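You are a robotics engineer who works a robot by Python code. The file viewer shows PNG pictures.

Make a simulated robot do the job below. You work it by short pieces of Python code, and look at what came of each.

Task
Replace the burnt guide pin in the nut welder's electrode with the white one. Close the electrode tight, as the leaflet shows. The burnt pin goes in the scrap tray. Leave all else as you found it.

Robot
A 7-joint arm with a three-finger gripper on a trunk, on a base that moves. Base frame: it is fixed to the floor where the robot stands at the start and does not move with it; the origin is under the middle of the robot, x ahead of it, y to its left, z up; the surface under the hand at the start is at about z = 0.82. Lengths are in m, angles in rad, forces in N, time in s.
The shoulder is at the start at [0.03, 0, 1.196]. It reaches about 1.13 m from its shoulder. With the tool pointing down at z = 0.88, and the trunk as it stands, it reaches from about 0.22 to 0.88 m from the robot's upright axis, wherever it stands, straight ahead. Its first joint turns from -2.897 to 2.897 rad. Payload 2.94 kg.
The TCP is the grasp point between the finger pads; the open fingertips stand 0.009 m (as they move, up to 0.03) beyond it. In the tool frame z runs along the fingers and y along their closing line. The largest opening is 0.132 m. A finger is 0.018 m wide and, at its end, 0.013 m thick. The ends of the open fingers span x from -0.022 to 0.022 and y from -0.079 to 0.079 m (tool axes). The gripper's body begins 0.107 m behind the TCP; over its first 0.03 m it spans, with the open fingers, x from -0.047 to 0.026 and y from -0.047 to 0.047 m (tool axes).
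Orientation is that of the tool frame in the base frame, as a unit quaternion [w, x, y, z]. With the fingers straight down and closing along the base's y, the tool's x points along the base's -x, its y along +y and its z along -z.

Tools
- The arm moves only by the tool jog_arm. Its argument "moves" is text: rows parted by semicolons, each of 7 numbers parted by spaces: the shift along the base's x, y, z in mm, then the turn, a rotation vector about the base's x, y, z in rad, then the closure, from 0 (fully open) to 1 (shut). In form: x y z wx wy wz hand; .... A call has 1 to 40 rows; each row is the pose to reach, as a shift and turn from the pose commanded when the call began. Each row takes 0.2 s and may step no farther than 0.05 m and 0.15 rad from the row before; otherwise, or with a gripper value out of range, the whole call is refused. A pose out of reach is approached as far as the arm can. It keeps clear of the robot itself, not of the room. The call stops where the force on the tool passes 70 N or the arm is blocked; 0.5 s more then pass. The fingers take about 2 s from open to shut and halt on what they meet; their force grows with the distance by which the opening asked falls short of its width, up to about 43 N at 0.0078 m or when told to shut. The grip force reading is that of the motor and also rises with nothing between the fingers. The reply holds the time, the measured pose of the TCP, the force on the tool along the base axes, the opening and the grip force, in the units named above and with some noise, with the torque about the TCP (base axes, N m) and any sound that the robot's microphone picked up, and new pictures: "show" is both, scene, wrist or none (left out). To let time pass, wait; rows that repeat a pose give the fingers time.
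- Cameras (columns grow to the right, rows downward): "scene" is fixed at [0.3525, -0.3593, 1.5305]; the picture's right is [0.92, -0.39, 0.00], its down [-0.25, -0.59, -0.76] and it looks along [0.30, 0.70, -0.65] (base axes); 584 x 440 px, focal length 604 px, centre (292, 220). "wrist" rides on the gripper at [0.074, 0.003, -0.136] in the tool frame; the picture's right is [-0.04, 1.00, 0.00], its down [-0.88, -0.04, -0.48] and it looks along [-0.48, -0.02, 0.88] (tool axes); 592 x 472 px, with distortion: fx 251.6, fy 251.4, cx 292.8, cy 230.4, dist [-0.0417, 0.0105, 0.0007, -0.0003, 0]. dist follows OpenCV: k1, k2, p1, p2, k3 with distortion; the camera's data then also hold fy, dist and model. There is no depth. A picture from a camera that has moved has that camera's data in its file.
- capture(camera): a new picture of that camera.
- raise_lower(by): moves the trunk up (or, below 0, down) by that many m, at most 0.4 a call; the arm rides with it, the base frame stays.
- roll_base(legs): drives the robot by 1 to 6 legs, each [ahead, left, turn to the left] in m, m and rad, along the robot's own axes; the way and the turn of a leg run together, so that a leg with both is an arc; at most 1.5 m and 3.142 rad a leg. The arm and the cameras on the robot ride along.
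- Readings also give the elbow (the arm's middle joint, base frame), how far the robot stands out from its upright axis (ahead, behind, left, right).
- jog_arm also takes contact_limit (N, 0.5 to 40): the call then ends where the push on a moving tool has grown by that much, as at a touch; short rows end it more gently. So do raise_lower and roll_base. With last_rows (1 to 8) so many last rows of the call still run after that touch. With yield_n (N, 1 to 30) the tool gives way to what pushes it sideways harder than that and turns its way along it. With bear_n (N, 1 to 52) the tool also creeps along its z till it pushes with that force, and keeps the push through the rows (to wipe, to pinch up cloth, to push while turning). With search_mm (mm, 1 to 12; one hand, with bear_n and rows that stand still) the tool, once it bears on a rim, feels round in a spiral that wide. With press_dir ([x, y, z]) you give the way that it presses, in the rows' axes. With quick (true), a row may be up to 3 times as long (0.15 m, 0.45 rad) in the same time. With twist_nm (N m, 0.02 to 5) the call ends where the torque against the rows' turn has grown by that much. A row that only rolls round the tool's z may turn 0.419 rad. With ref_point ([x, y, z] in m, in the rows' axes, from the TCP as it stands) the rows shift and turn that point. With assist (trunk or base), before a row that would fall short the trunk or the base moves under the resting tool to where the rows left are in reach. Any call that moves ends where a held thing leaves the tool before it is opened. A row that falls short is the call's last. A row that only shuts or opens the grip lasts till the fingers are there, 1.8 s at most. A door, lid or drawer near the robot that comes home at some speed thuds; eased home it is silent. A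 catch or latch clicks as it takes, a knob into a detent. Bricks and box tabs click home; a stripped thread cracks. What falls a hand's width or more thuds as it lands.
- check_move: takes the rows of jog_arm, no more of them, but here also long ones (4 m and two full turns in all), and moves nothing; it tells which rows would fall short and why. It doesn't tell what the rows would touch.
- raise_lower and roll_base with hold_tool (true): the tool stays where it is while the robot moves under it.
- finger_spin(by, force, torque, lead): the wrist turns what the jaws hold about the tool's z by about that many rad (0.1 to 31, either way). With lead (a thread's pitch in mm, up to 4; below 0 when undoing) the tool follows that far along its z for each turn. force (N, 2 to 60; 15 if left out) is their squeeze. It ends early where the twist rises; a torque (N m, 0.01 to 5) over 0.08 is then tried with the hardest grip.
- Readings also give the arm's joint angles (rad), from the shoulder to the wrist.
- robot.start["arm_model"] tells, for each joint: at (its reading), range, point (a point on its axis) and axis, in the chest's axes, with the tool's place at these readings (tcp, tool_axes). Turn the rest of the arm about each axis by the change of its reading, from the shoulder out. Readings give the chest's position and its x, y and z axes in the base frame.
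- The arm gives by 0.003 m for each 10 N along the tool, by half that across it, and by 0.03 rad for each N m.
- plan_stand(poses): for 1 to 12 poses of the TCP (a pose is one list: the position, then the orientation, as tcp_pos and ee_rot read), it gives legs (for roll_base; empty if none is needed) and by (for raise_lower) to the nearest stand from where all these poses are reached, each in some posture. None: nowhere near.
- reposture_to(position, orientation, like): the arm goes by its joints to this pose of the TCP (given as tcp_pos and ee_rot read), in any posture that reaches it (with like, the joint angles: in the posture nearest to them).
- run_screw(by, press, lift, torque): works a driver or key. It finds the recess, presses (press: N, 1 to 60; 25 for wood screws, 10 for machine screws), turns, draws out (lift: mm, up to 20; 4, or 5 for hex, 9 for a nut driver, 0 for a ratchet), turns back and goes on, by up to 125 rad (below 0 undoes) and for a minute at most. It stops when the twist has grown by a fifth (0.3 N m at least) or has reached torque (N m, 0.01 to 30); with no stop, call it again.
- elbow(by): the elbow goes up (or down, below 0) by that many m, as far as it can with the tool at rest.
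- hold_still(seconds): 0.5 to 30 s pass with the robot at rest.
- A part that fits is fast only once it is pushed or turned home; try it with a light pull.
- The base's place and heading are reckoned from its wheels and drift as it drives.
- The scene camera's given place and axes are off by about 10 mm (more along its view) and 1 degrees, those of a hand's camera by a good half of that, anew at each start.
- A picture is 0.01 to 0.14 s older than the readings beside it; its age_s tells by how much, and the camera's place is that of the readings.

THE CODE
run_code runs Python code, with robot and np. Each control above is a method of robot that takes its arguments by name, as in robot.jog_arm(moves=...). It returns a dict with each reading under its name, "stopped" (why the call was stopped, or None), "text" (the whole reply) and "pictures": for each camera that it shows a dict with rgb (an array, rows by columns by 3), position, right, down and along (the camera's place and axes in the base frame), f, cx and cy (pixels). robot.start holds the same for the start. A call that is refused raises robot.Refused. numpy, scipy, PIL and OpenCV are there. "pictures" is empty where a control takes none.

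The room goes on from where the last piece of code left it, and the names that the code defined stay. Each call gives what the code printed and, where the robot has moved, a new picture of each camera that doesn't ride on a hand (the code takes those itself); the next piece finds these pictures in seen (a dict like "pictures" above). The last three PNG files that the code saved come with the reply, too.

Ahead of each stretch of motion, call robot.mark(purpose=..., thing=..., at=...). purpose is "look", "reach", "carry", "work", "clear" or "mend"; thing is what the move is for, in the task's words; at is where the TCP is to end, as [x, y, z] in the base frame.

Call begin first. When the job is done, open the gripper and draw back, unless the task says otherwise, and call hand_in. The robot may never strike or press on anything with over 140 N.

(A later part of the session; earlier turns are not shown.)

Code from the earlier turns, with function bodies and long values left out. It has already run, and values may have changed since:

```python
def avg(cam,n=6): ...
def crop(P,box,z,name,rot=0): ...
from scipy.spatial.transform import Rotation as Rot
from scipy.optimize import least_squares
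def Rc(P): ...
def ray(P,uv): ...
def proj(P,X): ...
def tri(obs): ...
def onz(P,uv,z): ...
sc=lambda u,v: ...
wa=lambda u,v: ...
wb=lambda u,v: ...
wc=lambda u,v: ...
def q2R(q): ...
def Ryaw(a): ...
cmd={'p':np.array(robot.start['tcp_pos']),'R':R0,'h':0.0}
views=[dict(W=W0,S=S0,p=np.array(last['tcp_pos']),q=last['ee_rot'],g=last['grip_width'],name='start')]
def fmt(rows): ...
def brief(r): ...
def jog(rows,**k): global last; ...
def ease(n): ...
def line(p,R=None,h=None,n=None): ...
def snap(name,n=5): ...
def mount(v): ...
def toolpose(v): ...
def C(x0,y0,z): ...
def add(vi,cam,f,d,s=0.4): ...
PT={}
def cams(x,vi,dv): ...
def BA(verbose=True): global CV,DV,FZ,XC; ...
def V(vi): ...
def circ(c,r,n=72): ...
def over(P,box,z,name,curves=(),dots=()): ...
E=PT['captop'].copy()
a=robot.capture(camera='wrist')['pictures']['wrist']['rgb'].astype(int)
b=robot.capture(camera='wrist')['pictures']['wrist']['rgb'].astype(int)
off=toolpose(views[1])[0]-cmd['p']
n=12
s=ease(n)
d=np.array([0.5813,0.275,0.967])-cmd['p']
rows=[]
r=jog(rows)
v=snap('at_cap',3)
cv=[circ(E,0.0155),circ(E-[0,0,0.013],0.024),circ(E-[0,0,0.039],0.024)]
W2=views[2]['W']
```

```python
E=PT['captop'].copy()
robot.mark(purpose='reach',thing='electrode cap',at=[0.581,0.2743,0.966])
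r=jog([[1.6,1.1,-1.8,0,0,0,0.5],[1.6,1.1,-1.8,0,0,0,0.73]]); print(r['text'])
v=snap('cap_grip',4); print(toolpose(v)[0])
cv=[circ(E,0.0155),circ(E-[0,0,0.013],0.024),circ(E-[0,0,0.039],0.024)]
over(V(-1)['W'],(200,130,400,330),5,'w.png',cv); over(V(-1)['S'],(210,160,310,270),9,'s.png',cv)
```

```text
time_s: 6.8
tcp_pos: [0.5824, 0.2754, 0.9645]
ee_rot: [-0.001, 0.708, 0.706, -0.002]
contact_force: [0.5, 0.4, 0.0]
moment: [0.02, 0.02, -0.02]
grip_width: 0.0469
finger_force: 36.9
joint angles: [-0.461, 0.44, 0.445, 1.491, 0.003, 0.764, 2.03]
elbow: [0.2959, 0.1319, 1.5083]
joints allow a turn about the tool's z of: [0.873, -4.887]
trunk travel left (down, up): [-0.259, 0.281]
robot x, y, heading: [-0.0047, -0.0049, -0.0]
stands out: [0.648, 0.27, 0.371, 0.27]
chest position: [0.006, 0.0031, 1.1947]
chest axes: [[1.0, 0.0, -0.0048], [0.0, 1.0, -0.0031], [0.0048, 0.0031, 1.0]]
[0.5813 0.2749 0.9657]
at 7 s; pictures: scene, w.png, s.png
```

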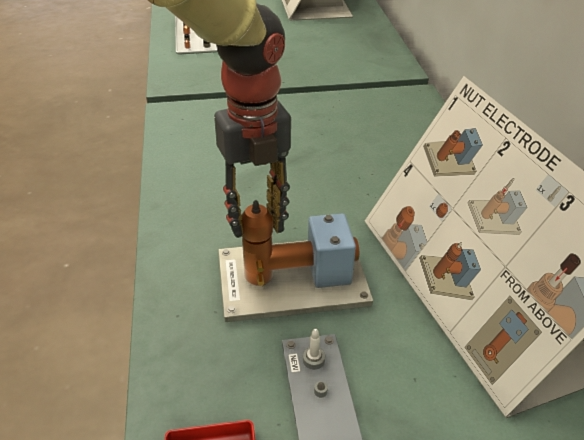

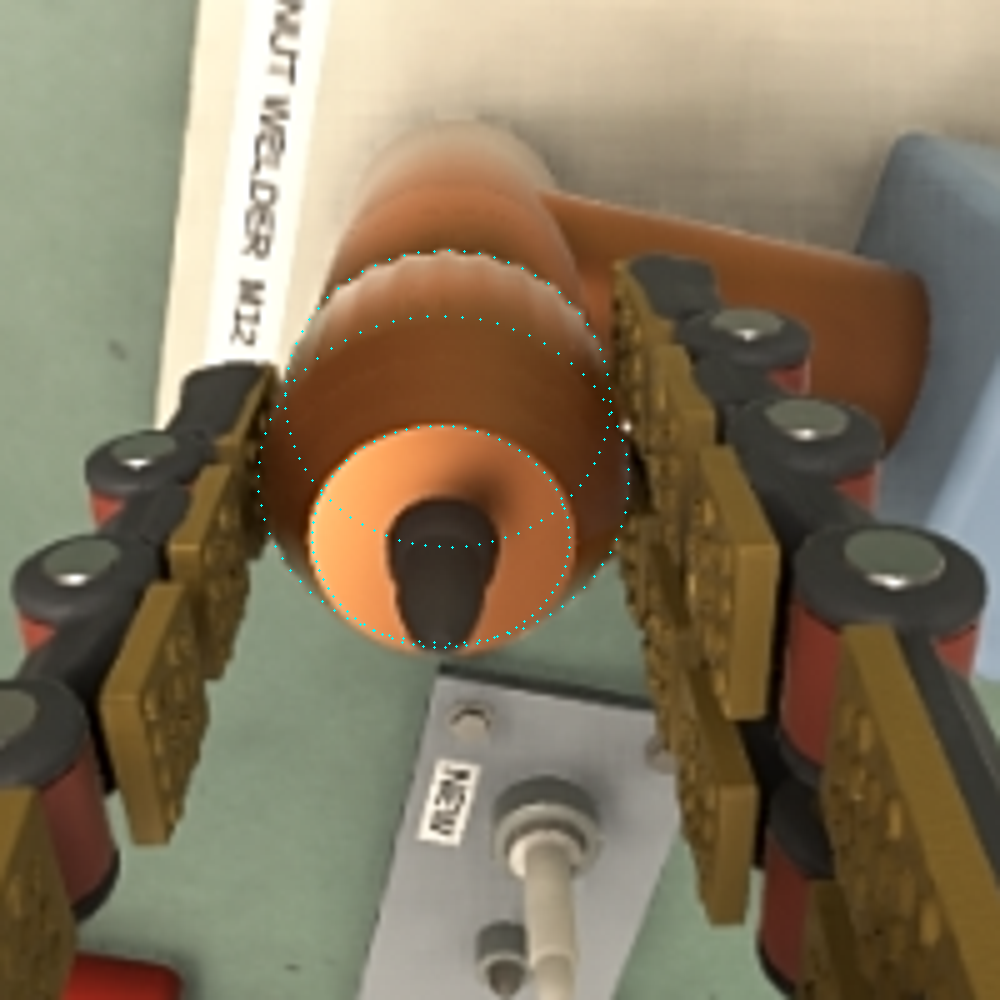

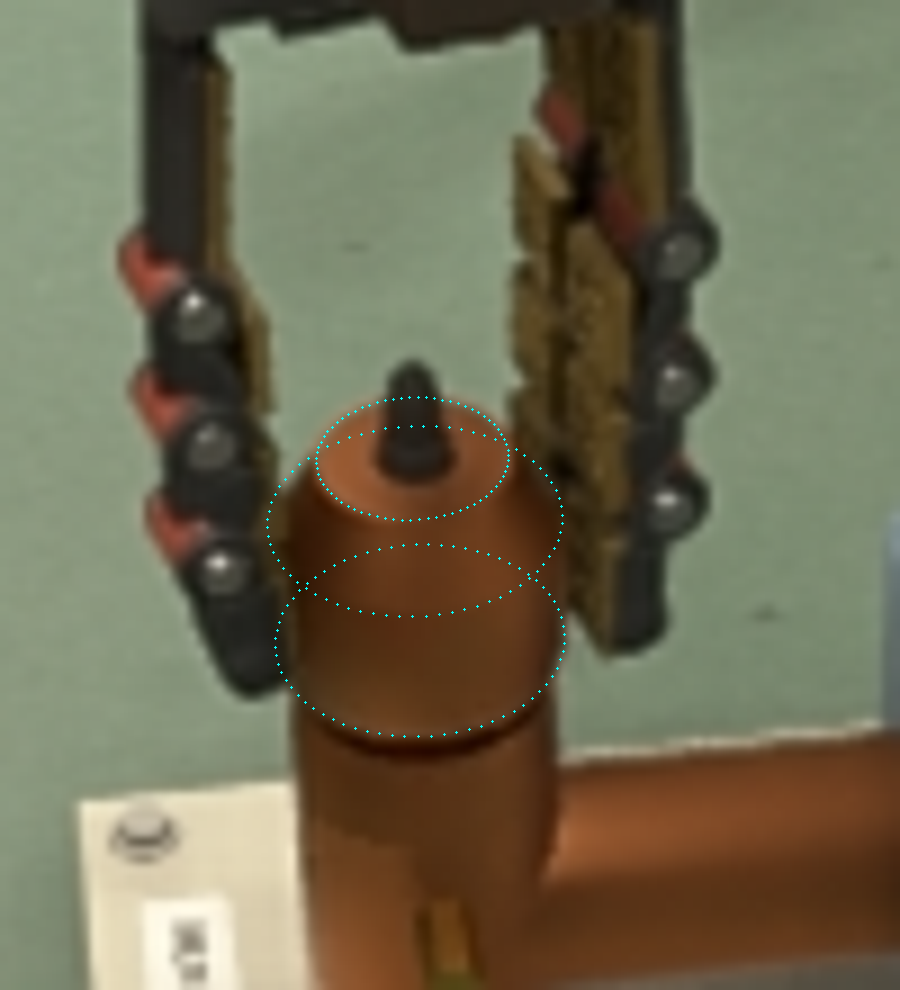

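```python
robot.mark(purpose='work',thing='electrode cap (unscrew)',at=[0.581,0.2745,0.967])
def turnrows(angs,lead,h): return [[0,0,lead*a/(2*np.pi),0,0,a,h] for a in angs]
r=jog(turnrows([0.05,0.12,0.22,0.34,0.48,0.6],2,0.73),twist_nm=2.5); brief(r); print(r['text'][-300:])
if not r['stopped'] and abs(r['moment'][2])<0.5 and np.linalg.norm(r['contact_force'])<10:
    r=jog(turnrows([0.15,0.45,0.8,1.15,1.5,1.85,2.2,2.55,2.9,3.25,3.6,3.9,4.1],2,0.73),twist_nm=1.5); print(r['text'])
v=snap('cap_turn1',6); print(toolpose(v)[0])
over(V(-1)['W'],(0,0,592,472),2,'w.png',cv,list(PT.values())); over(V(-1)['S'],(210,160,310,270),9,'s.png',cv)
```

```text
t 8.4 tcp [0.5798, 0.2752, 0.9655] yaw -0.972 zax [-0.0045  0.0001] F [-3.7, 1.1, 0.9] M [-0.08, -0.03, -0.04] w 0.0469 ff 42.9 j [-0.461, 0.438, 0.449, 1.491, 0.005, 0.763, 1.429] stop None
 a turn about the tool's z of: [1.571, -4.363]
trunk travel left (down, up): [-0.259, 0.281]
robot x, y, heading: [-0.0047, -0.0049, -0.0]
stands out: [0.647, 0.27, 0.362, 0.27]
chest position: [0.0055, 0.0032, 1.1947]
chest axes: [[1.0, -0.0001, -0.0044], [0.0, 1.0, -0.0032], [0.0044, 0.0032, 1.0]]
time_s: 11.4
tcp_pos: [0.5817, 0.2741, 0.9668]
ee_rot: [0.001, 1.0, -0.005, 0.002]
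contact_force: [2.8, -0.6, -1.8]
moment: [0.02, -0.01, -0.06]
grip_width: 0.0469
finger_force: 43.1
joint angles: [-0.461, 0.422, 0.468, 1.485, -0.005, 0.759, -2.667]
elbow: [0.2885, 0.1309, 1.5115]
joints allow a turn about the tool's z of: [5.585, -0.349]
trunk travel left (down, up): [-0.259, 0.281]
robot x, y, heading: [-0.0047, -0.0049, -0.0]
stands out: [0.677, 0.27, 0.335, 0.27]
chest position: [0.0062, 0.0034, 1.1948]
chest axes: [[1.0, 0.0001, -0.0056], [-0.0001, 1.0, -0.003], [0.0056, 0.003, 1.0]]
[0.5818 0.2749 0.9669]
at 11 s; pictures: scene, w.png, s.png
```

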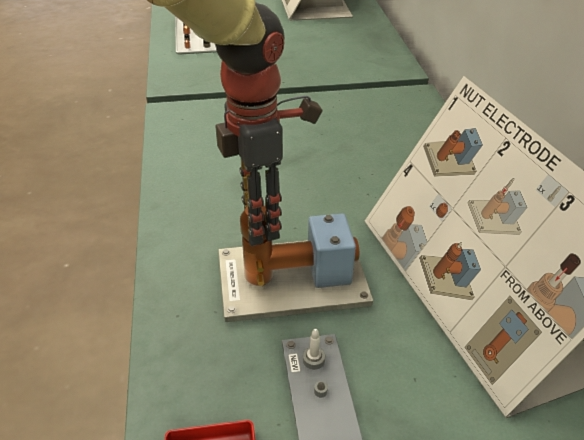

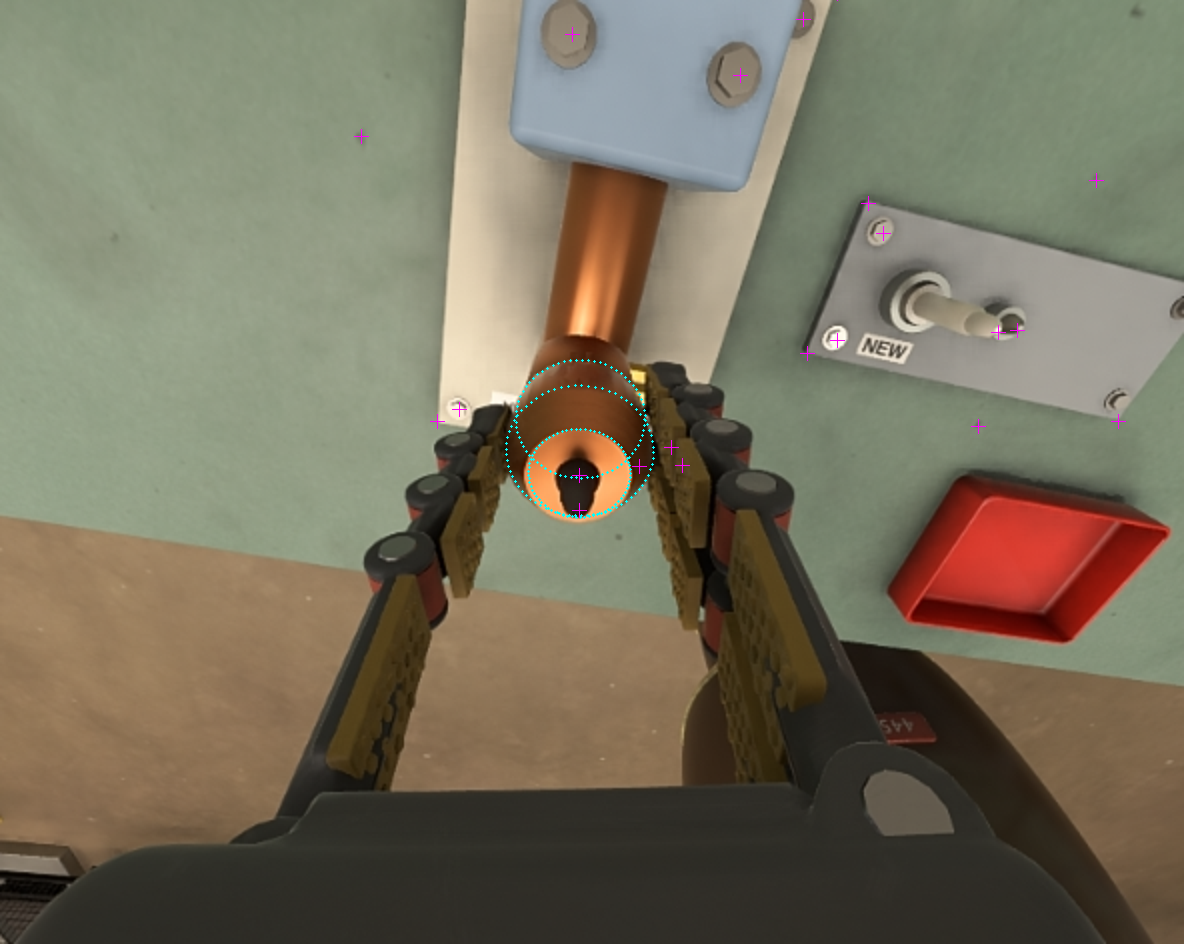

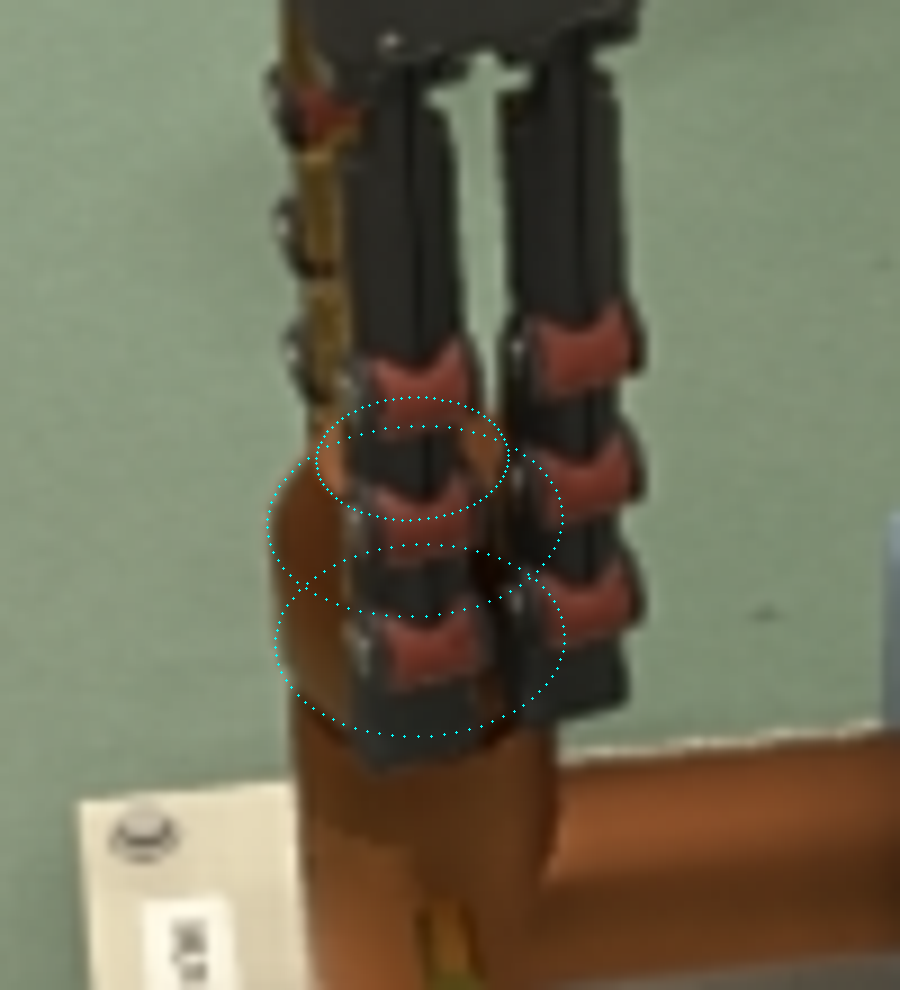

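```python
W4=views[-1]['W']; print(len(views))
crop(W4,(395,80,592,220),7,'a.png')
robot.mark(purpose='work',thing='electrode cap (unscrew)',at=[0.581,0.2745,0.972])
r=robot.finger_spin(by=-19,force=25,lead=-1.5); last=r; print(r['text'])
v=snap('cap_spin',6); print(toolpose(v)[0])
over(V(-1)['W'],(0,0,592,472),2,'w.png',cv,list(PT.values())); over(V(-1)['S'],(210,160,310,270),9,'s.png',cv)
```

```text
5
time_s: 65.0
tcp_pos: [0.5816, 0.273, 0.9735]
ee_rot: [-0.004, -0.079, 0.997, -0.006]
contact_force: [0.4, -0.4, -0.8]
mean force: [0.36, -0.3, -1.36]
moment: [0.01, 0.01, 0.0]
grip_width: 0.0704
finger_force: 0.0
joint angles: [-0.464, 0.391, 0.525, 1.431, -0.009, 0.798, 0.312]
elbow: [0.2901, 0.1297, 1.5072]
trunk travel left (down, up): [-0.259, 0.281]
robot x, y, heading: [-0.0047, -0.0049, -0.0]
stands out: [0.648, 0.27, 0.338, 0.27]
chest position: [0.0055, 0.0032, 1.1949]
chest axes: [[1.0, 0.0, -0.0049], [0.0, 1.0, -0.0031], [0.0049, 0.0031, 1.0]]
fingers rolled: -19.007
strokes: 8
[0.5824 0.2753 0.974 ]
at 65 s; pictures: scene, a.png, w.png, s.png
```

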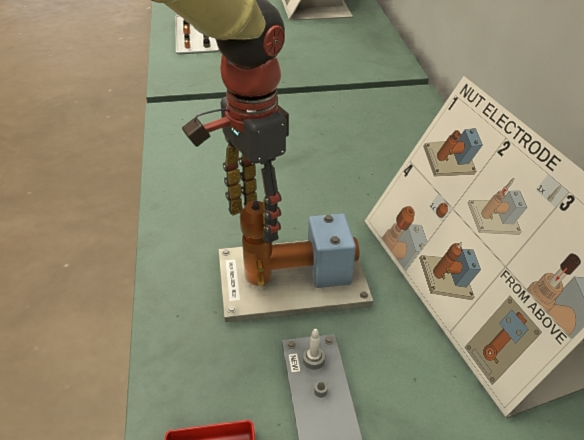

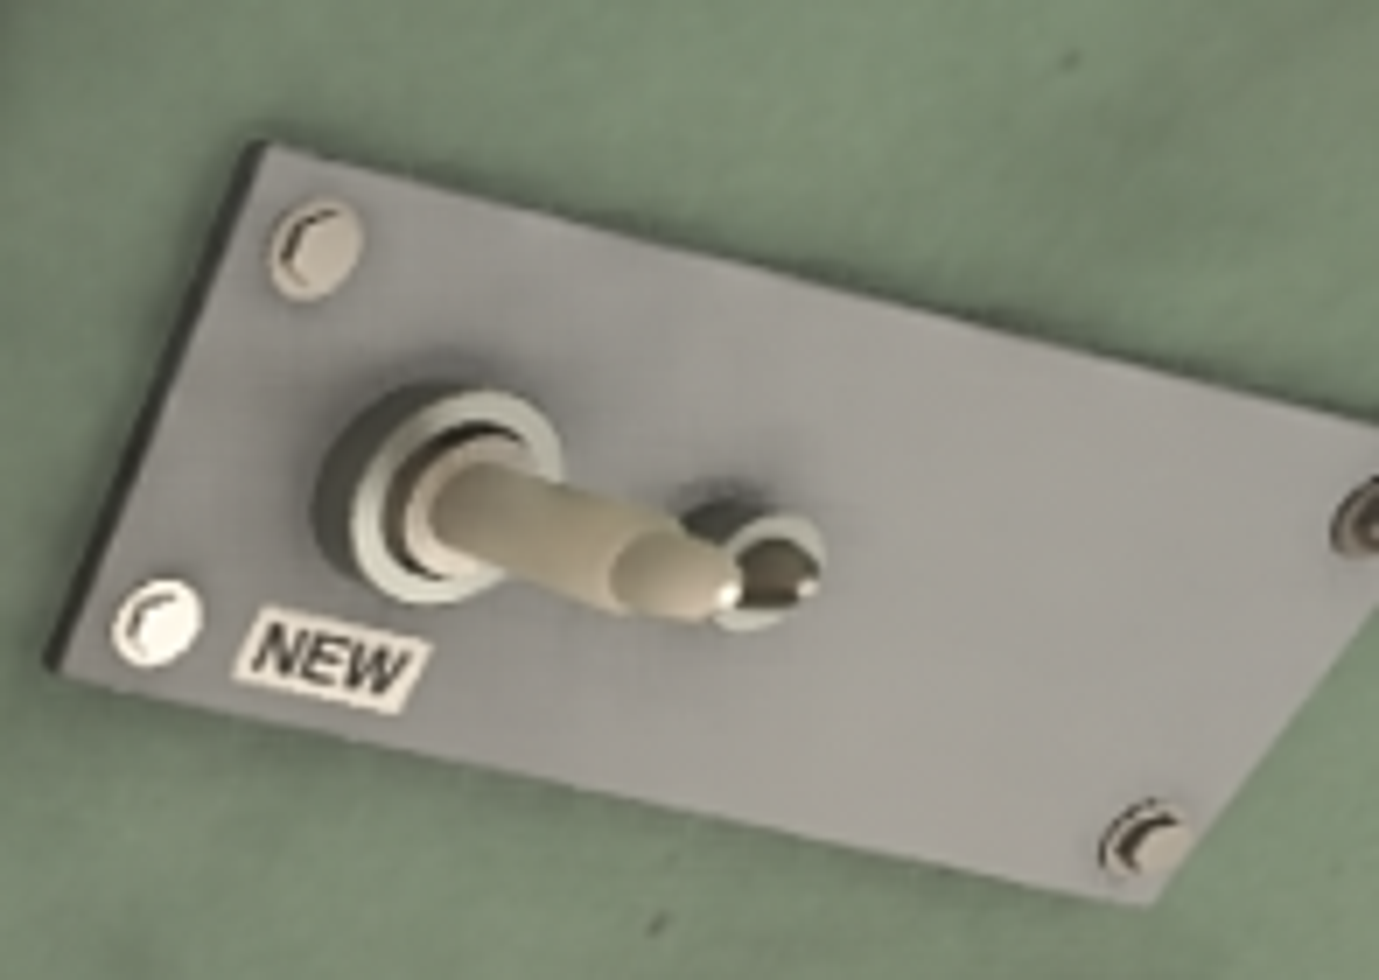

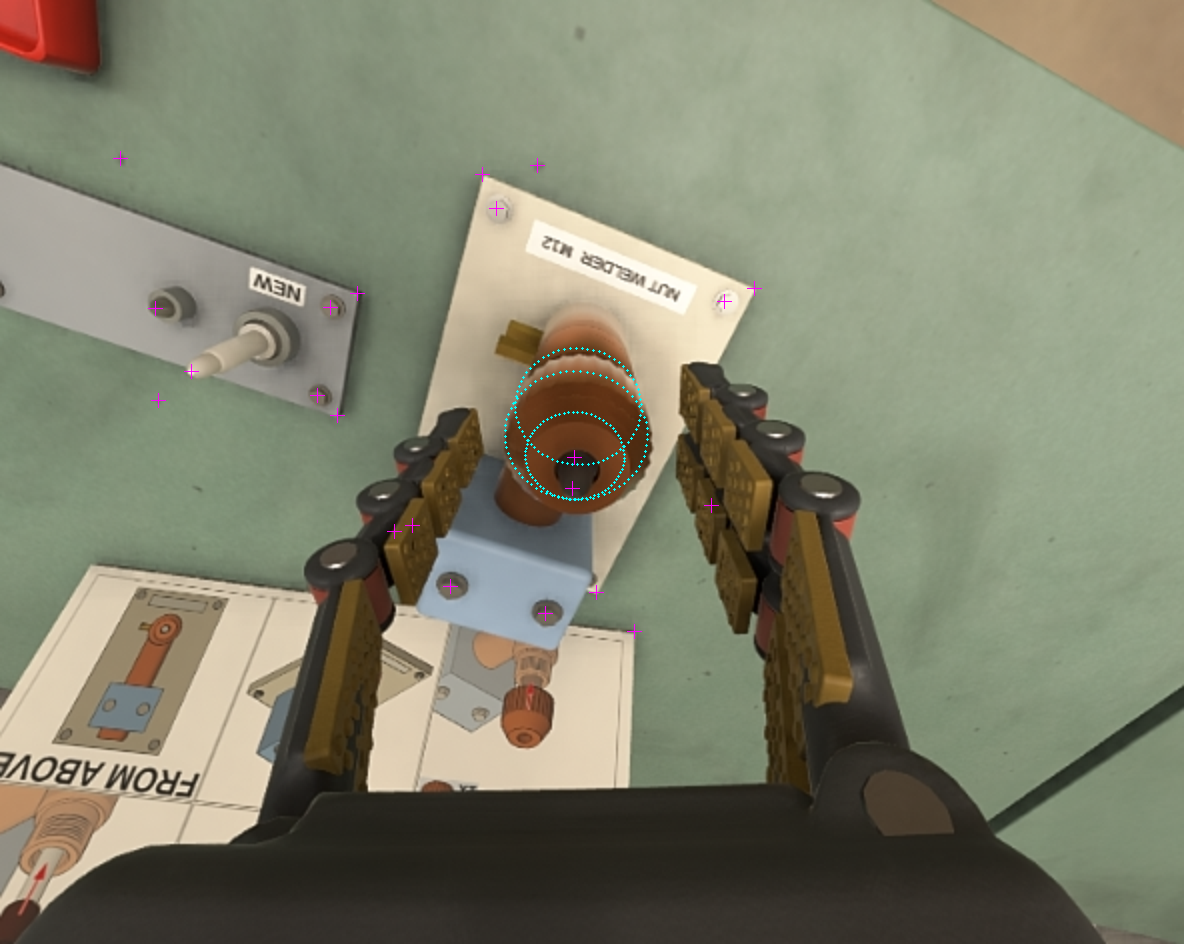

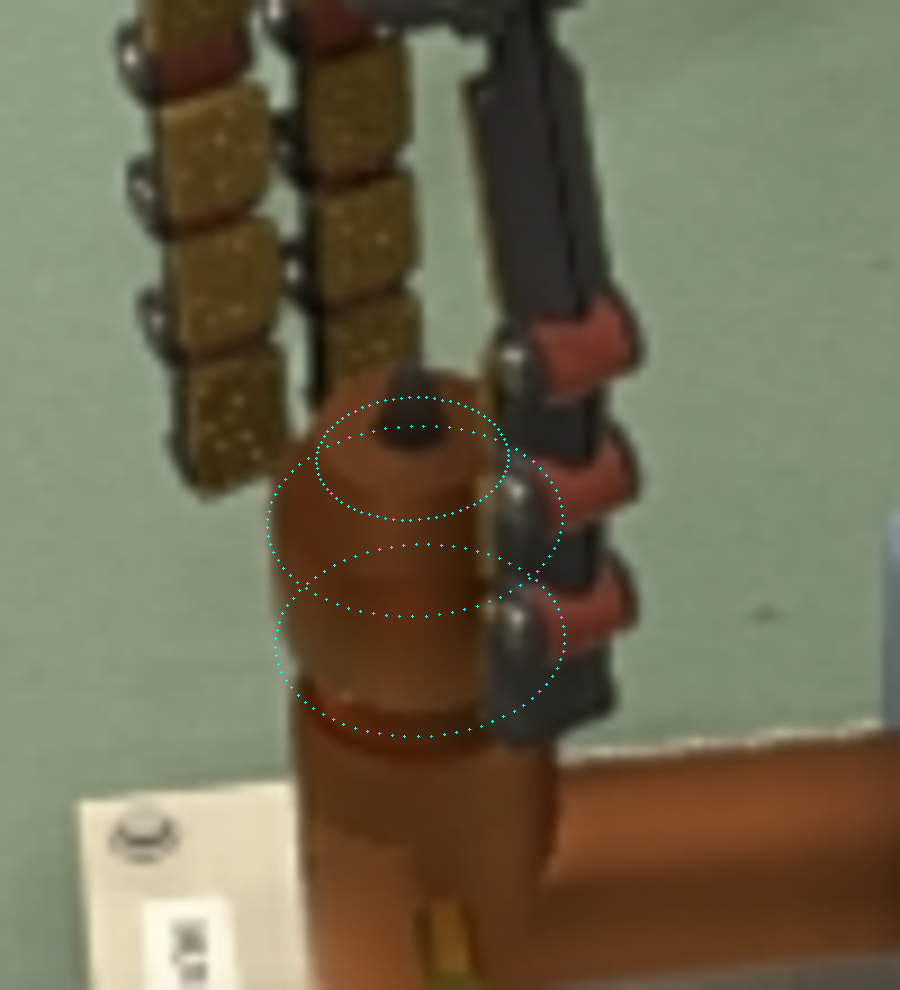

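```python
add(4,'W',C(395,80,7),{'n_bl':(270,142),'n_fl':(60,675),'n_fr':(1148,908),'nb_bl':(325,248),'nb_fl':(167,626),'spot4':(1070,62),'spot3':(657,923)})
add(4,'W',C(395,80,7),{'newtip':(723,593),'pegtip':(808,583)},0.9)
W5=views[5]['W']
crop(W5,(40,65,200,220),8,'a.png'); crop(W5,(225,70,395,330),6,'b.png')
```

```text
at 65 s; pictures: a.png, b.png
```

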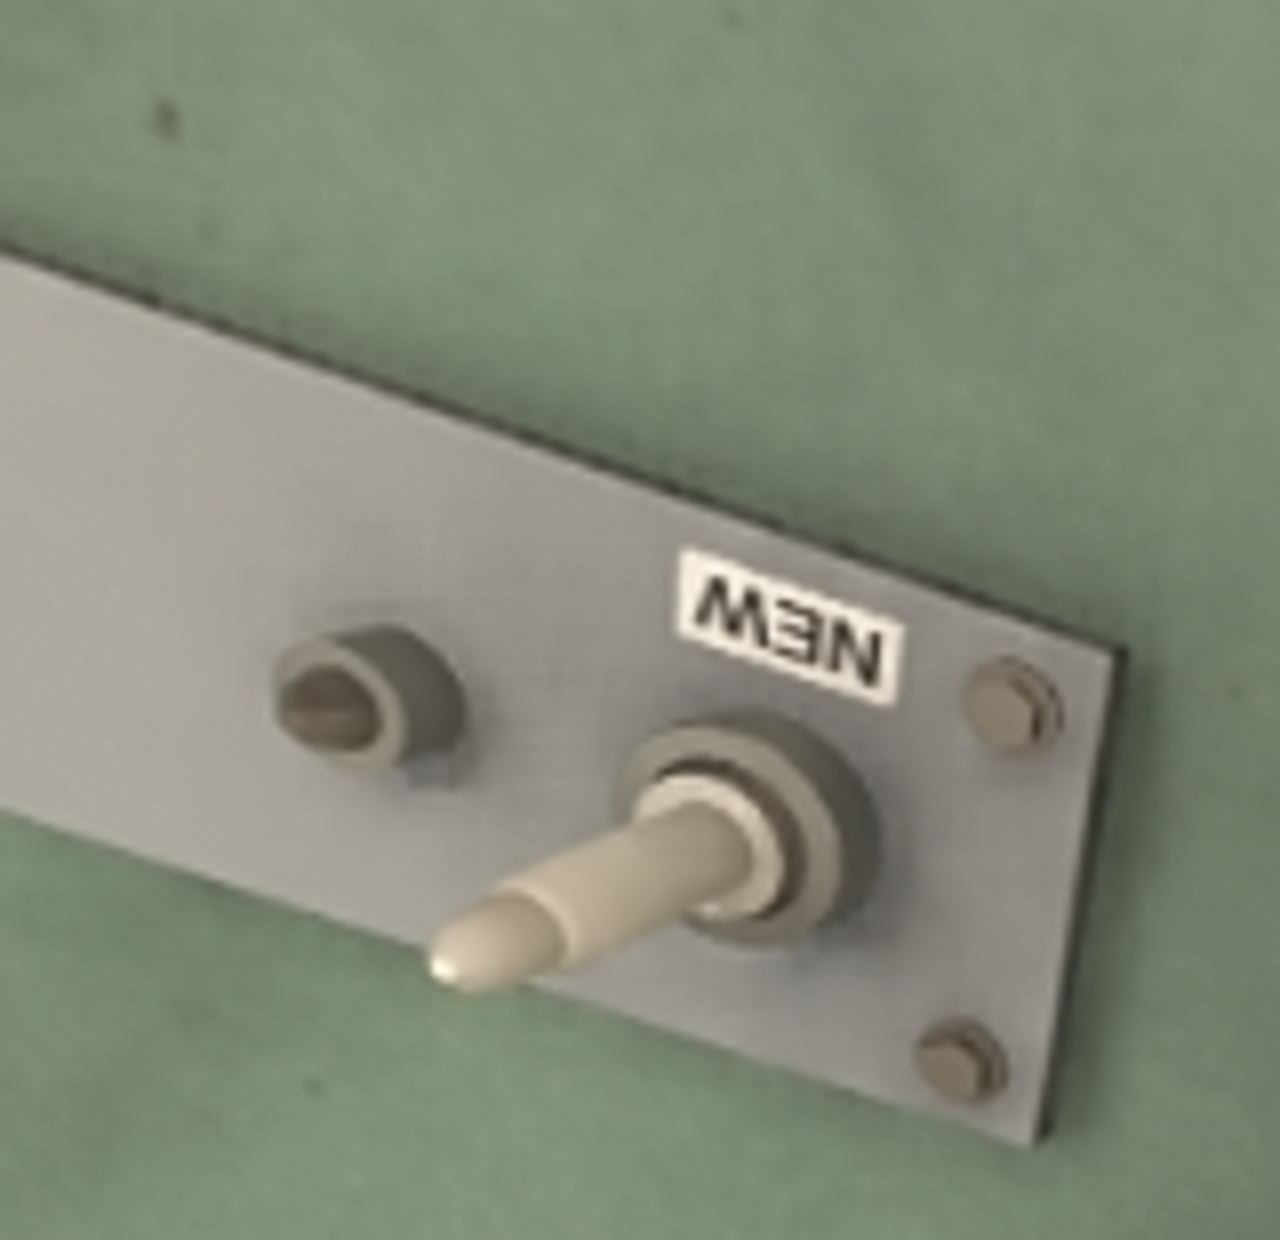

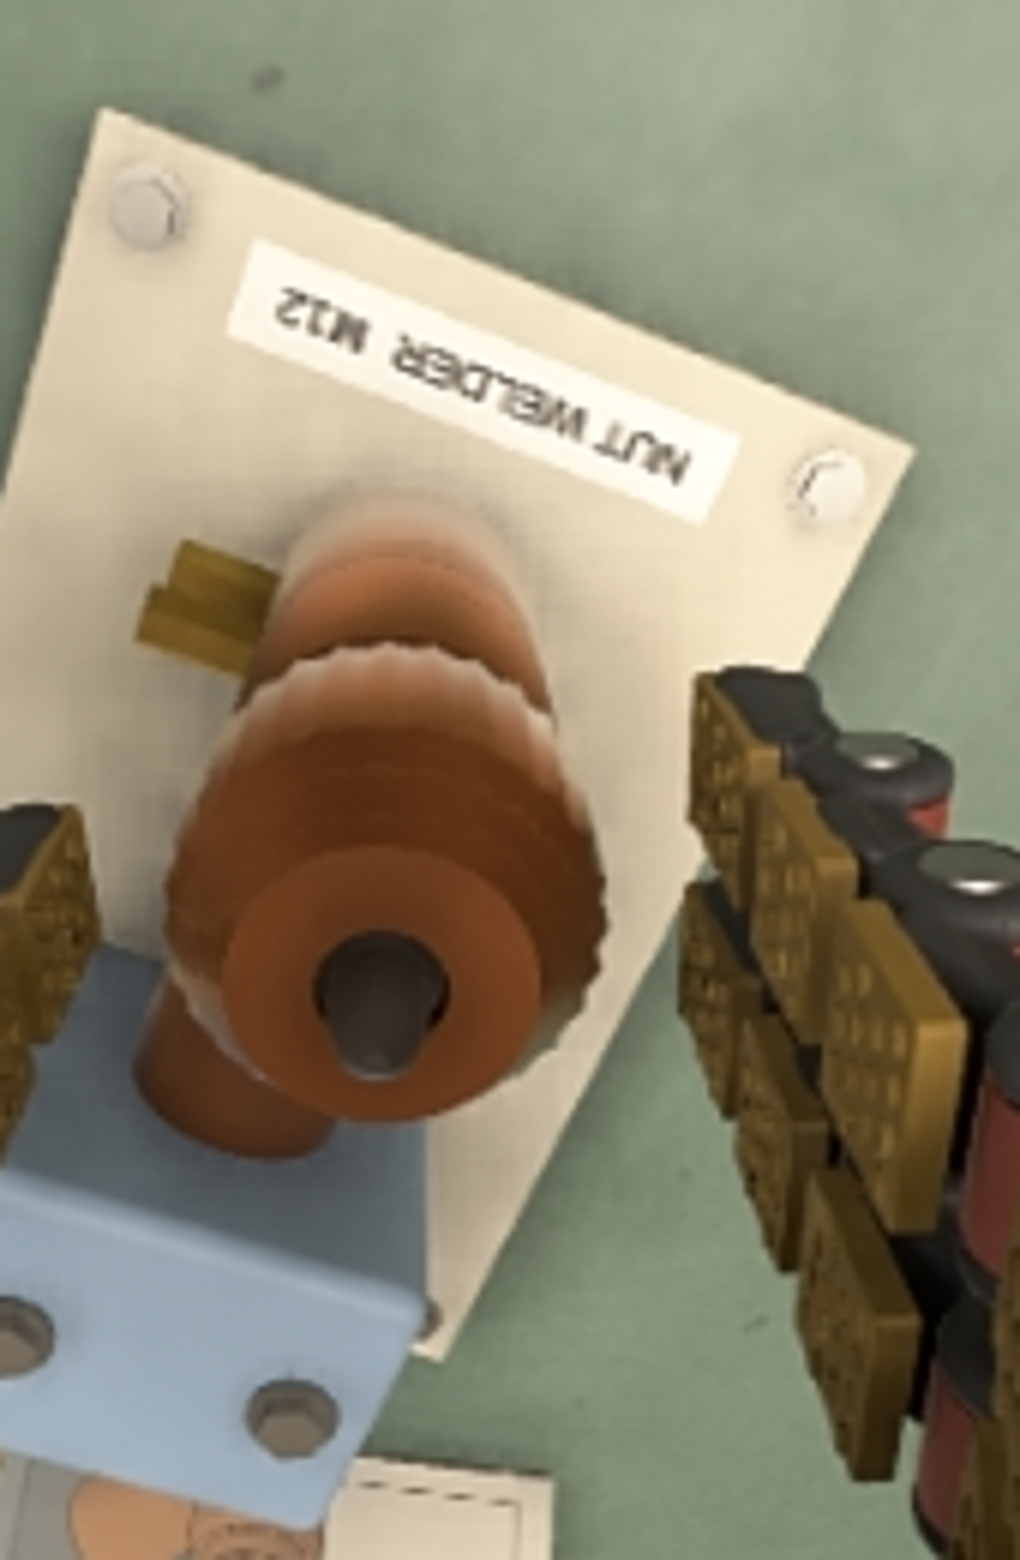

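```python
add(5,'W',C(40,65,8),{'n_fl':(1114,655),'n_bl':(1033,1147),'nb_fl':(1000,713),'nb_bl':(950,1068),'spot3':(166,119),'spot4':(314,1085)})
add(5,'W',C(40,65,8),{'newtip':(447,962),'pegtip':(291,713)},0.8)
add(5,'W',C(225,70,6),{'c_fr':(103,106),'c_fl':(917,449),'c_bl':(441,1361),'leaf_l':(553,1477),'spot1':(267,78),'b_fr':(142,214),'b_fl':(835,490),'bb_l':(291,1429)})
add(5,'W',C(225,70,6),{'tip':(377,1057)},1.0)
add(4,'W',C(0,0,2),{'spot2':(362,137),'c_fl':(438,422)},0.7)
BA(); print(DV)
for vi,uv in((5,C(225,70,6)(382,984)),):
    o,d=ray(V(vi)['W'],uv); t=np.dot((PT['captop']-o)[:2],d[:2])/np.dot(d[:2],d[:2]); print(o+t*d)
o,d=ray(V(5)['S'],C(210,160,9)(411,427)); t=np.dot((PT['captop']-o)[:2],d[:2])/np.dot(d[:2],d[:2]); print(o+t*d)
```

```text
res 5 W b_fl [-0.9306 -0.1692]
cost 37.70303280394647 193
[ 0.0081 -0.0067  0.0019 -0.0082 -0.0032 -0.0002  0.0025  0.0033  0.      0.0025 -0.0066  0.0047  0.0086]
[0.0037 0.0034 0.0047 0.0036 0.0023 0.0048 0.0005 0.0005 0.004  0.0011 0.0013 0.0044 0.0002]
finger [1] [0.0269 0.0006] [0.0041 0.0003]
b_br [0.7176 0.1736 0.8373] [0.0009 0.001  0.0042]
b_fl [0.5505 0.3472 0.8373] [0.0005 0.0005 0.0042]
b_fr [0.5193 0.2252 0.8373] [0.0005 0.0005 0.0042]
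bb_l [0.698  0.2696 0.9242] [0.0006 0.0006 0.0042]
bb_r [0.6858 0.2212 0.9241] [0.0007 0.0007 0.0042]
c_bl [0.764  0.304  0.8341] [0.0008 0.0009 0.0042]
c_br [0.7264 0.1596 0.8341] [0.0009 0.0009 0.0042]
c_fl [0.5424 0.3618 0.8341] [0.0005 0.0005 0.0042]
c_fr [0.5047 0.2175 0.834 ] [0.0005 0.0005 0.0042]
captop [0.5811 0.2745 0.9717] [0.0003 0.0003 0.0041]
leaf_l [0.8094 0.3395 0.826 ] [0.0013 0.0011 0.0044]
n_bl [0.6457 0.1283 0.8278] [0.0008 0.0007 0.0042]
n_br [ 0.5933 -0.0744  0.8278] [0.0016 0.0013 0.0042]
n_fl [0.5694 0.1481 0.8278] [0.0006 0.0005 0.0042]
n_fr [ 0.517  -0.0547  0.8278] [0.0015 0.0013 0.0042]
nb_bl [0.6317 0.1197 0.832 ] [0.0008 0.0007 0.0042]
nb_fl [0.5777 0.1339 0.832 ] [0.0007 0.0006 0.0042]
newtip [0.5968 0.0972 0.8958] [0.0009 0.0009 0.0042]
pegtip [0.5836 0.0469 0.8486] [0.0011 0.0011 0.0043]
spot1 [0.4976 0.2425 0.8206] [0.0004 0.0005 0.0042]
spot2 [0.688  0.3744 0.8207] [0.0007 0.0007 0.0042]
spot3 [0.515  0.0282 0.8206] [0.0012 0.001  0.0042]
spot4 [0.6512 0.0092 0.8207] [0.0013 0.0011 0.0042]
tip [0.5811 0.2745 0.9906] [0.0005 0.0004 0.0041]
{0: array([ 0.0003, -0.0001,  0.0001, -0.001 , -0.0016, -0.0005]), 1: array([-0.0001, -0.    , -0.0002, -0.0001,  0.0007,  0.0003]), 2: array([ 0.0002,  0.0007,  0.0002,  0.0003, -0.0005,  0.0001]), 4: array([-0.0001,  0.0001,  0.0002, -0.0003,  0.0001, -0.002 ]), 5: array([-0.0002, -0.0004, -0.0004, -0.0001,  0.0004,  0.0015])}
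[0.5811 0.2748 0.977 ]
[0.5812 0.2745 0.9783]
at 65 s; pictures: none, as the robot has not moved
```

```python
def now():
    P=robot.capture(camera='wrist')['pictures']['wrist']; p,R=toolpose({'W':P})
    R2=q2R(last['ee_rot']); R=Rot.from_rotvec(0.5*(R2*R.inv()).as_rotvec())*R
    return (p+np.array(last['tcp_pos']))/2,R
def yawof(R):
    x=R.apply([-1,0,0]); a=np.arctan2(x[1],x[0]); return a if a>-2.6 else a+2*np.pi
def roll_rows(dp,dyaw,h,tilt=np.zeros(3),step=0.39,pre=0):
    n=int(np.ceil(abs(dyaw)/step))+1
    w=np.ones(n); w[0]=w[-1]=0.5; s=np.cumsum(w)/w.sum()
    rows=[]
    for k in s:
        rv=(Rot.from_rotvec([0,0,dyaw*k])*Rot.from_rotvec(tilt*k)).as_rotvec()
        rows.append([*(np.array(dp)*k*1000),*rv,h])
    return rows
E=PT['captop'].copy()
p,R=now(); y=yawof(R); tilt=(Ryaw(y)*R.inv()).as_rotvec(); print(p,y,tilt)
rows=roll_rows(np.array([E[0],E[1],0.9725])-p,-2.2-y,0.55,tilt)
print(robot.check_move(moves=fmt(rows))['text'])
robot.mark(purpose='work',thing='electrode cap (unscrew)',at=[0.581,0.2745,0.975])
r=jog(rows); brief(r); F0=r['contact_force']; print(now()[0])
r=jog([[0,0,0,0,0,0,0.73]]); brief(r)
rows=roll_rows([0,0,0.0015*5.3/2/np.pi+0.0012],5.3,0.73)
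r=jog(rows,twist_nm=1.0); brief(r); print(r['text'][-200:])
```

```text
[0.582  0.2742 0.9737] 0.15703556009562722 [ 0.0115 -0.0059 -0.    ]
every row is in reach
t 67.0 tcp [0.5818, 0.2751, 0.9726] yaw -2.202 zax [-0.0044 -0.0045] F [0.0, 0.1, -0.1] M [-0.03, 0.01, -0.03] w 0.059 ff 0.1 j [-0.463, 0.386, 0.529, 1.435, -0.003, 0.791, 2.667] stop None
[0.5817 0.2752 0.9725]
t 67.9 tcp [0.582, 0.2752, 0.9725] yaw -2.201 zax [-0.0035 -0.0063] F [1.2, 0.0, 0.7] M [0.05, 0.01, 0.0] w 0.0472 ff 34.2 j [-0.463, 0.387, 0.529, 1.433, -0.003, 0.792, 2.665] stop None
t 71.3 tcp [0.5812, 0.275, 0.9738] yaw 3.100 zax [-0.0042 -0.0079] F [3.6, -3.3, -3.0] M [-0.07, -0.08, 0.02] w 0.0472 ff 42.2 j [-0.466, 0.382, 0.532, 1.433, -0.007, 0.792, -2.63] stop None
obot x, y, heading: [-0.0047, -0.0049, -0.0]
stands out: [0.677, 0.27, 0.337, 0.27]
chest position: [0.0073, 0.0036, 1.1942]
chest axes: [[1.0, 0.0, -0.006], [0.0, 1.0, -0.0028], [0.006, 0.0028, 1.0]]
at 71 s; pictures: scene
```

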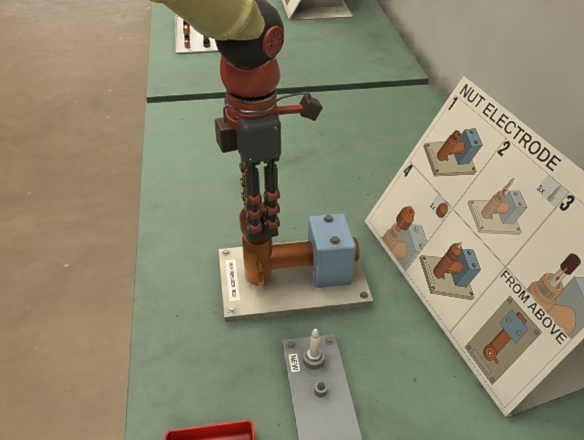

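```python
turned=4.7+19+5.3
pull=0.0012
for k in range(3):
    r=jog([[0,0,-pull*1000,0,0,0,0.56]])
    p,R=now(); y=yawof(R); tilt=(Ryaw(y)*R.inv()).as_rotvec()*0.7
    d=(np.array([E[0]+0.0003,E[1],0])-p)*0.7; d[2]=0
    r=jog(roll_rows(d,-2.2-y,0.56,tilt)); brief(r)
    r=jog([[0,0,0,0,0,0,0.73]]); brief(r); z0=now()[0][2]
    pull=0.002
    r=jog(roll_rows([0,0,0.0015*5.3/2/np.pi+pull],5.3,0.73),twist_nm=1.0); brief(r); turned+=5.3
    print('rise',now()[0][2]-z0,turned/2/np.pi,[l for l in r['text'].split('\n') if 'sound' in l or 'heard' in l])
    if r['stopped'] or r['contact_force'][2]>-4: break
v=snap('cap_stroke',4)
over(V(-1)['W'],(200,130,400,330),5,'w.png'); over(V(-1)['S'],(210,160,310,270),9,'s.png',cv)
```

```text
t 75.7 tcp [0.5829, 0.2739, 0.9734] yaw -2.201 zax [-0.0027  0.0009] F [-0.3, 0.8, -0.5] M [-0.01, 0.0, -0.02] w 0.0573 ff 0.1 j [-0.456, 0.384, 0.534, 1.429, 0.007, 0.792, 2.653] stop None
t 76.9 tcp [0.5816, 0.2744, 0.9745] yaw -2.201 zax [-0.0063  0.0035] F [-3.1, 1.6, 0.3] M [0.03, 0.06, -0.02] w 0.0472 ff 41.8 j [-0.457, 0.384, 0.532, 1.429, 0.009, 0.796, 2.653] stop None
t 80.5 tcp [0.5828, 0.274, 0.9767] yaw 3.108 zax [-0.0019  0.008 ] F [-1.1, 6.2, -5.5] M [0.36, 0.01, 0.06] w 0.0472 ff 43.1 j [-0.456, 0.374, 0.536, 1.436, 0.012, 0.789, -2.66] stop None
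rise 0.002177149602424766 5.45901454805201 []
t 84.9 tcp [0.5836, 0.2738, 0.9742] yaw -2.204 zax [-0.0098 -0.0072] F [0.7, 0.4, -0.3] M [-0.01, 0.04, -0.01] w 0.0577 ff 0.0 j [-0.459, 0.389, 0.534, 1.419, 0.0, 0.803, 2.662] stop None
t 86.1 tcp [0.5827, 0.2752, 0.9743] yaw -2.201 zax [-0.009   0.0044] F [-3.8, 2.3, 1.1] M [0.02, 0.08, 0.01] w 0.0472 ff 39.0 j [-0.456, 0.386, 0.536, 1.422, 0.012, 0.799, 2.649] stop None
t 89.6 tcp [0.5818, 0.2752, 0.976] yaw 3.104 zax [-0.0039  0.0061] F [-0.1, -0.4, -2.8] M [0.0, -0.05, 0.01] w 0.0472 ff 42.7 j [-0.457, 0.377, 0.536, 1.429, 0.01, 0.796, -2.653] stop None
rise 0.0013095233472042445 6.302535746439054 []
at 90 s; pictures: scene, w.png, s.png
```

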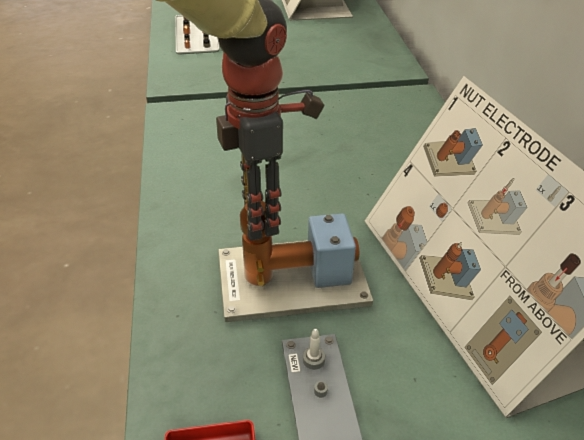

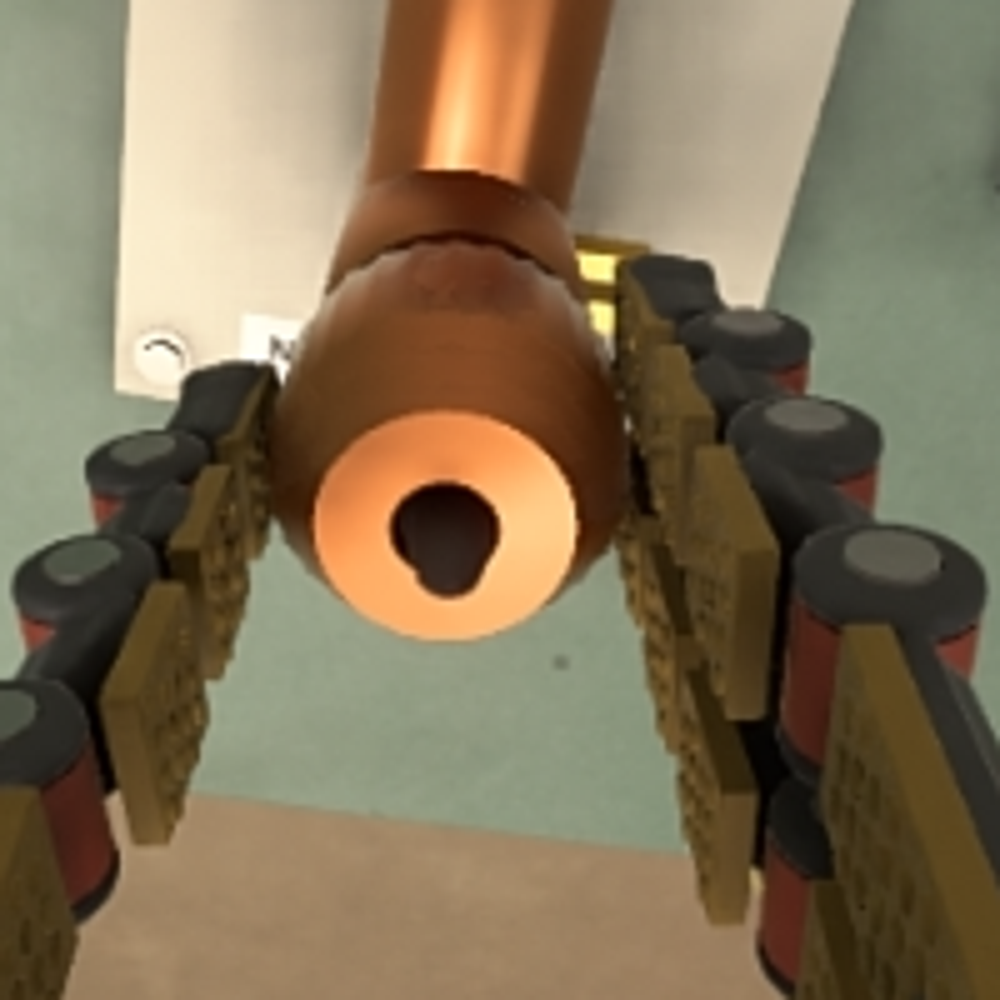

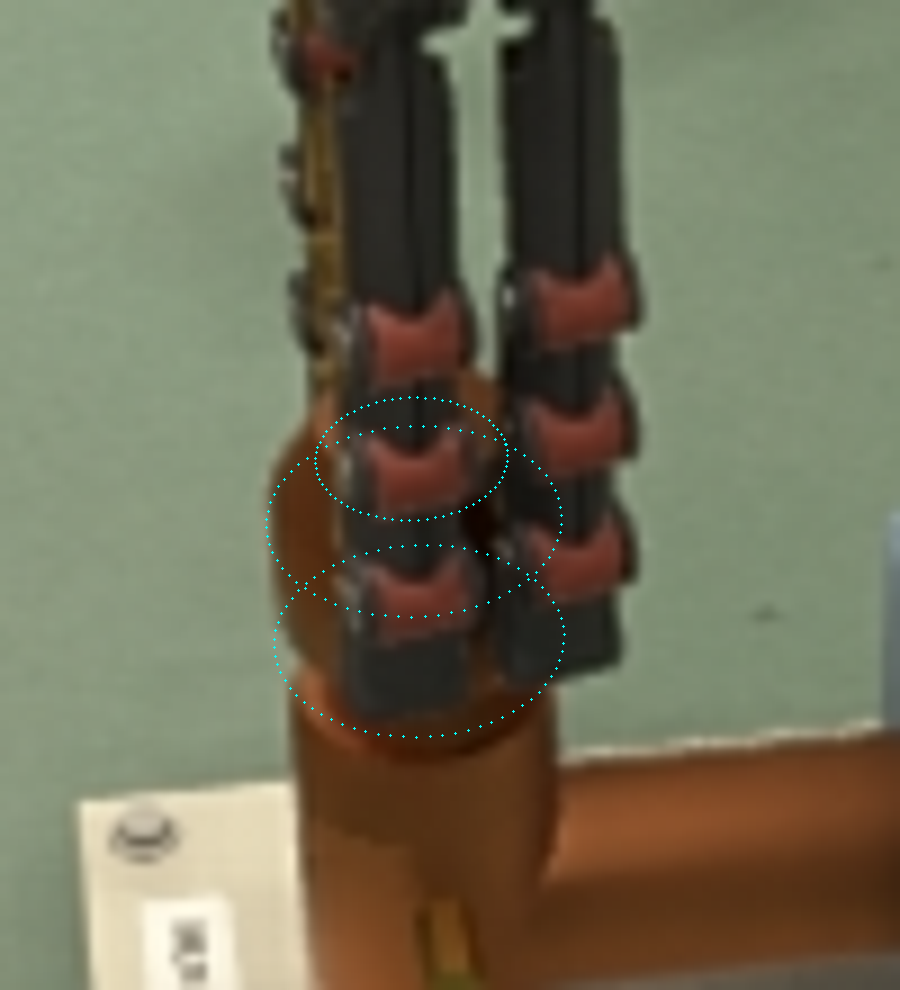

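```python
robot.mark(purpose='carry',thing='electrode cap',at=[0.568,-0.015,0.862])
rows=[[0,0,z,0,0,0,0.73] for z in (2,5,9,14,19,24)]
r=jog(rows,contact_limit=8); brief(r)
if not r['stopped']:
    r=jog([[0,0,z,0,0,0,0.73] for z in (8,22,36,44)]); brief(r)
v=snap('cap_up',6); print(now()[0])
over(V(-1)['W'],(200,110,400,310),5,'w.png'); over(V(-1)['S'],(210,140,310,270),9,'s.png')
```

```text
t 91.2 tcp [0.581, 0.2728, 1.0024] yaw 3.102 zax [-0.0039  0.0041] F [0.0, -0.2, -3.2] M [-0.02, 0.01, 0.0] w 0.0472 ff 42.3 j [-0.456, 0.346, 0.518, 1.436, 0.01, 0.836, -2.653] stop None
t 92.4 tcp [0.5818, 0.2751, 1.0465] yaw 3.102 zax [-0.0039  0.0041] F [-0.3, -0.4, -2.9] M [0.03, 0.02, -0.01] w 0.0472 ff 43.0 j [-0.457, 0.309, 0.483, 1.431, 0.01, 0.915, -2.649] stop None
[0.5813 0.2752 1.0462]
at 92 s; pictures: scene, w.png, s.png
```

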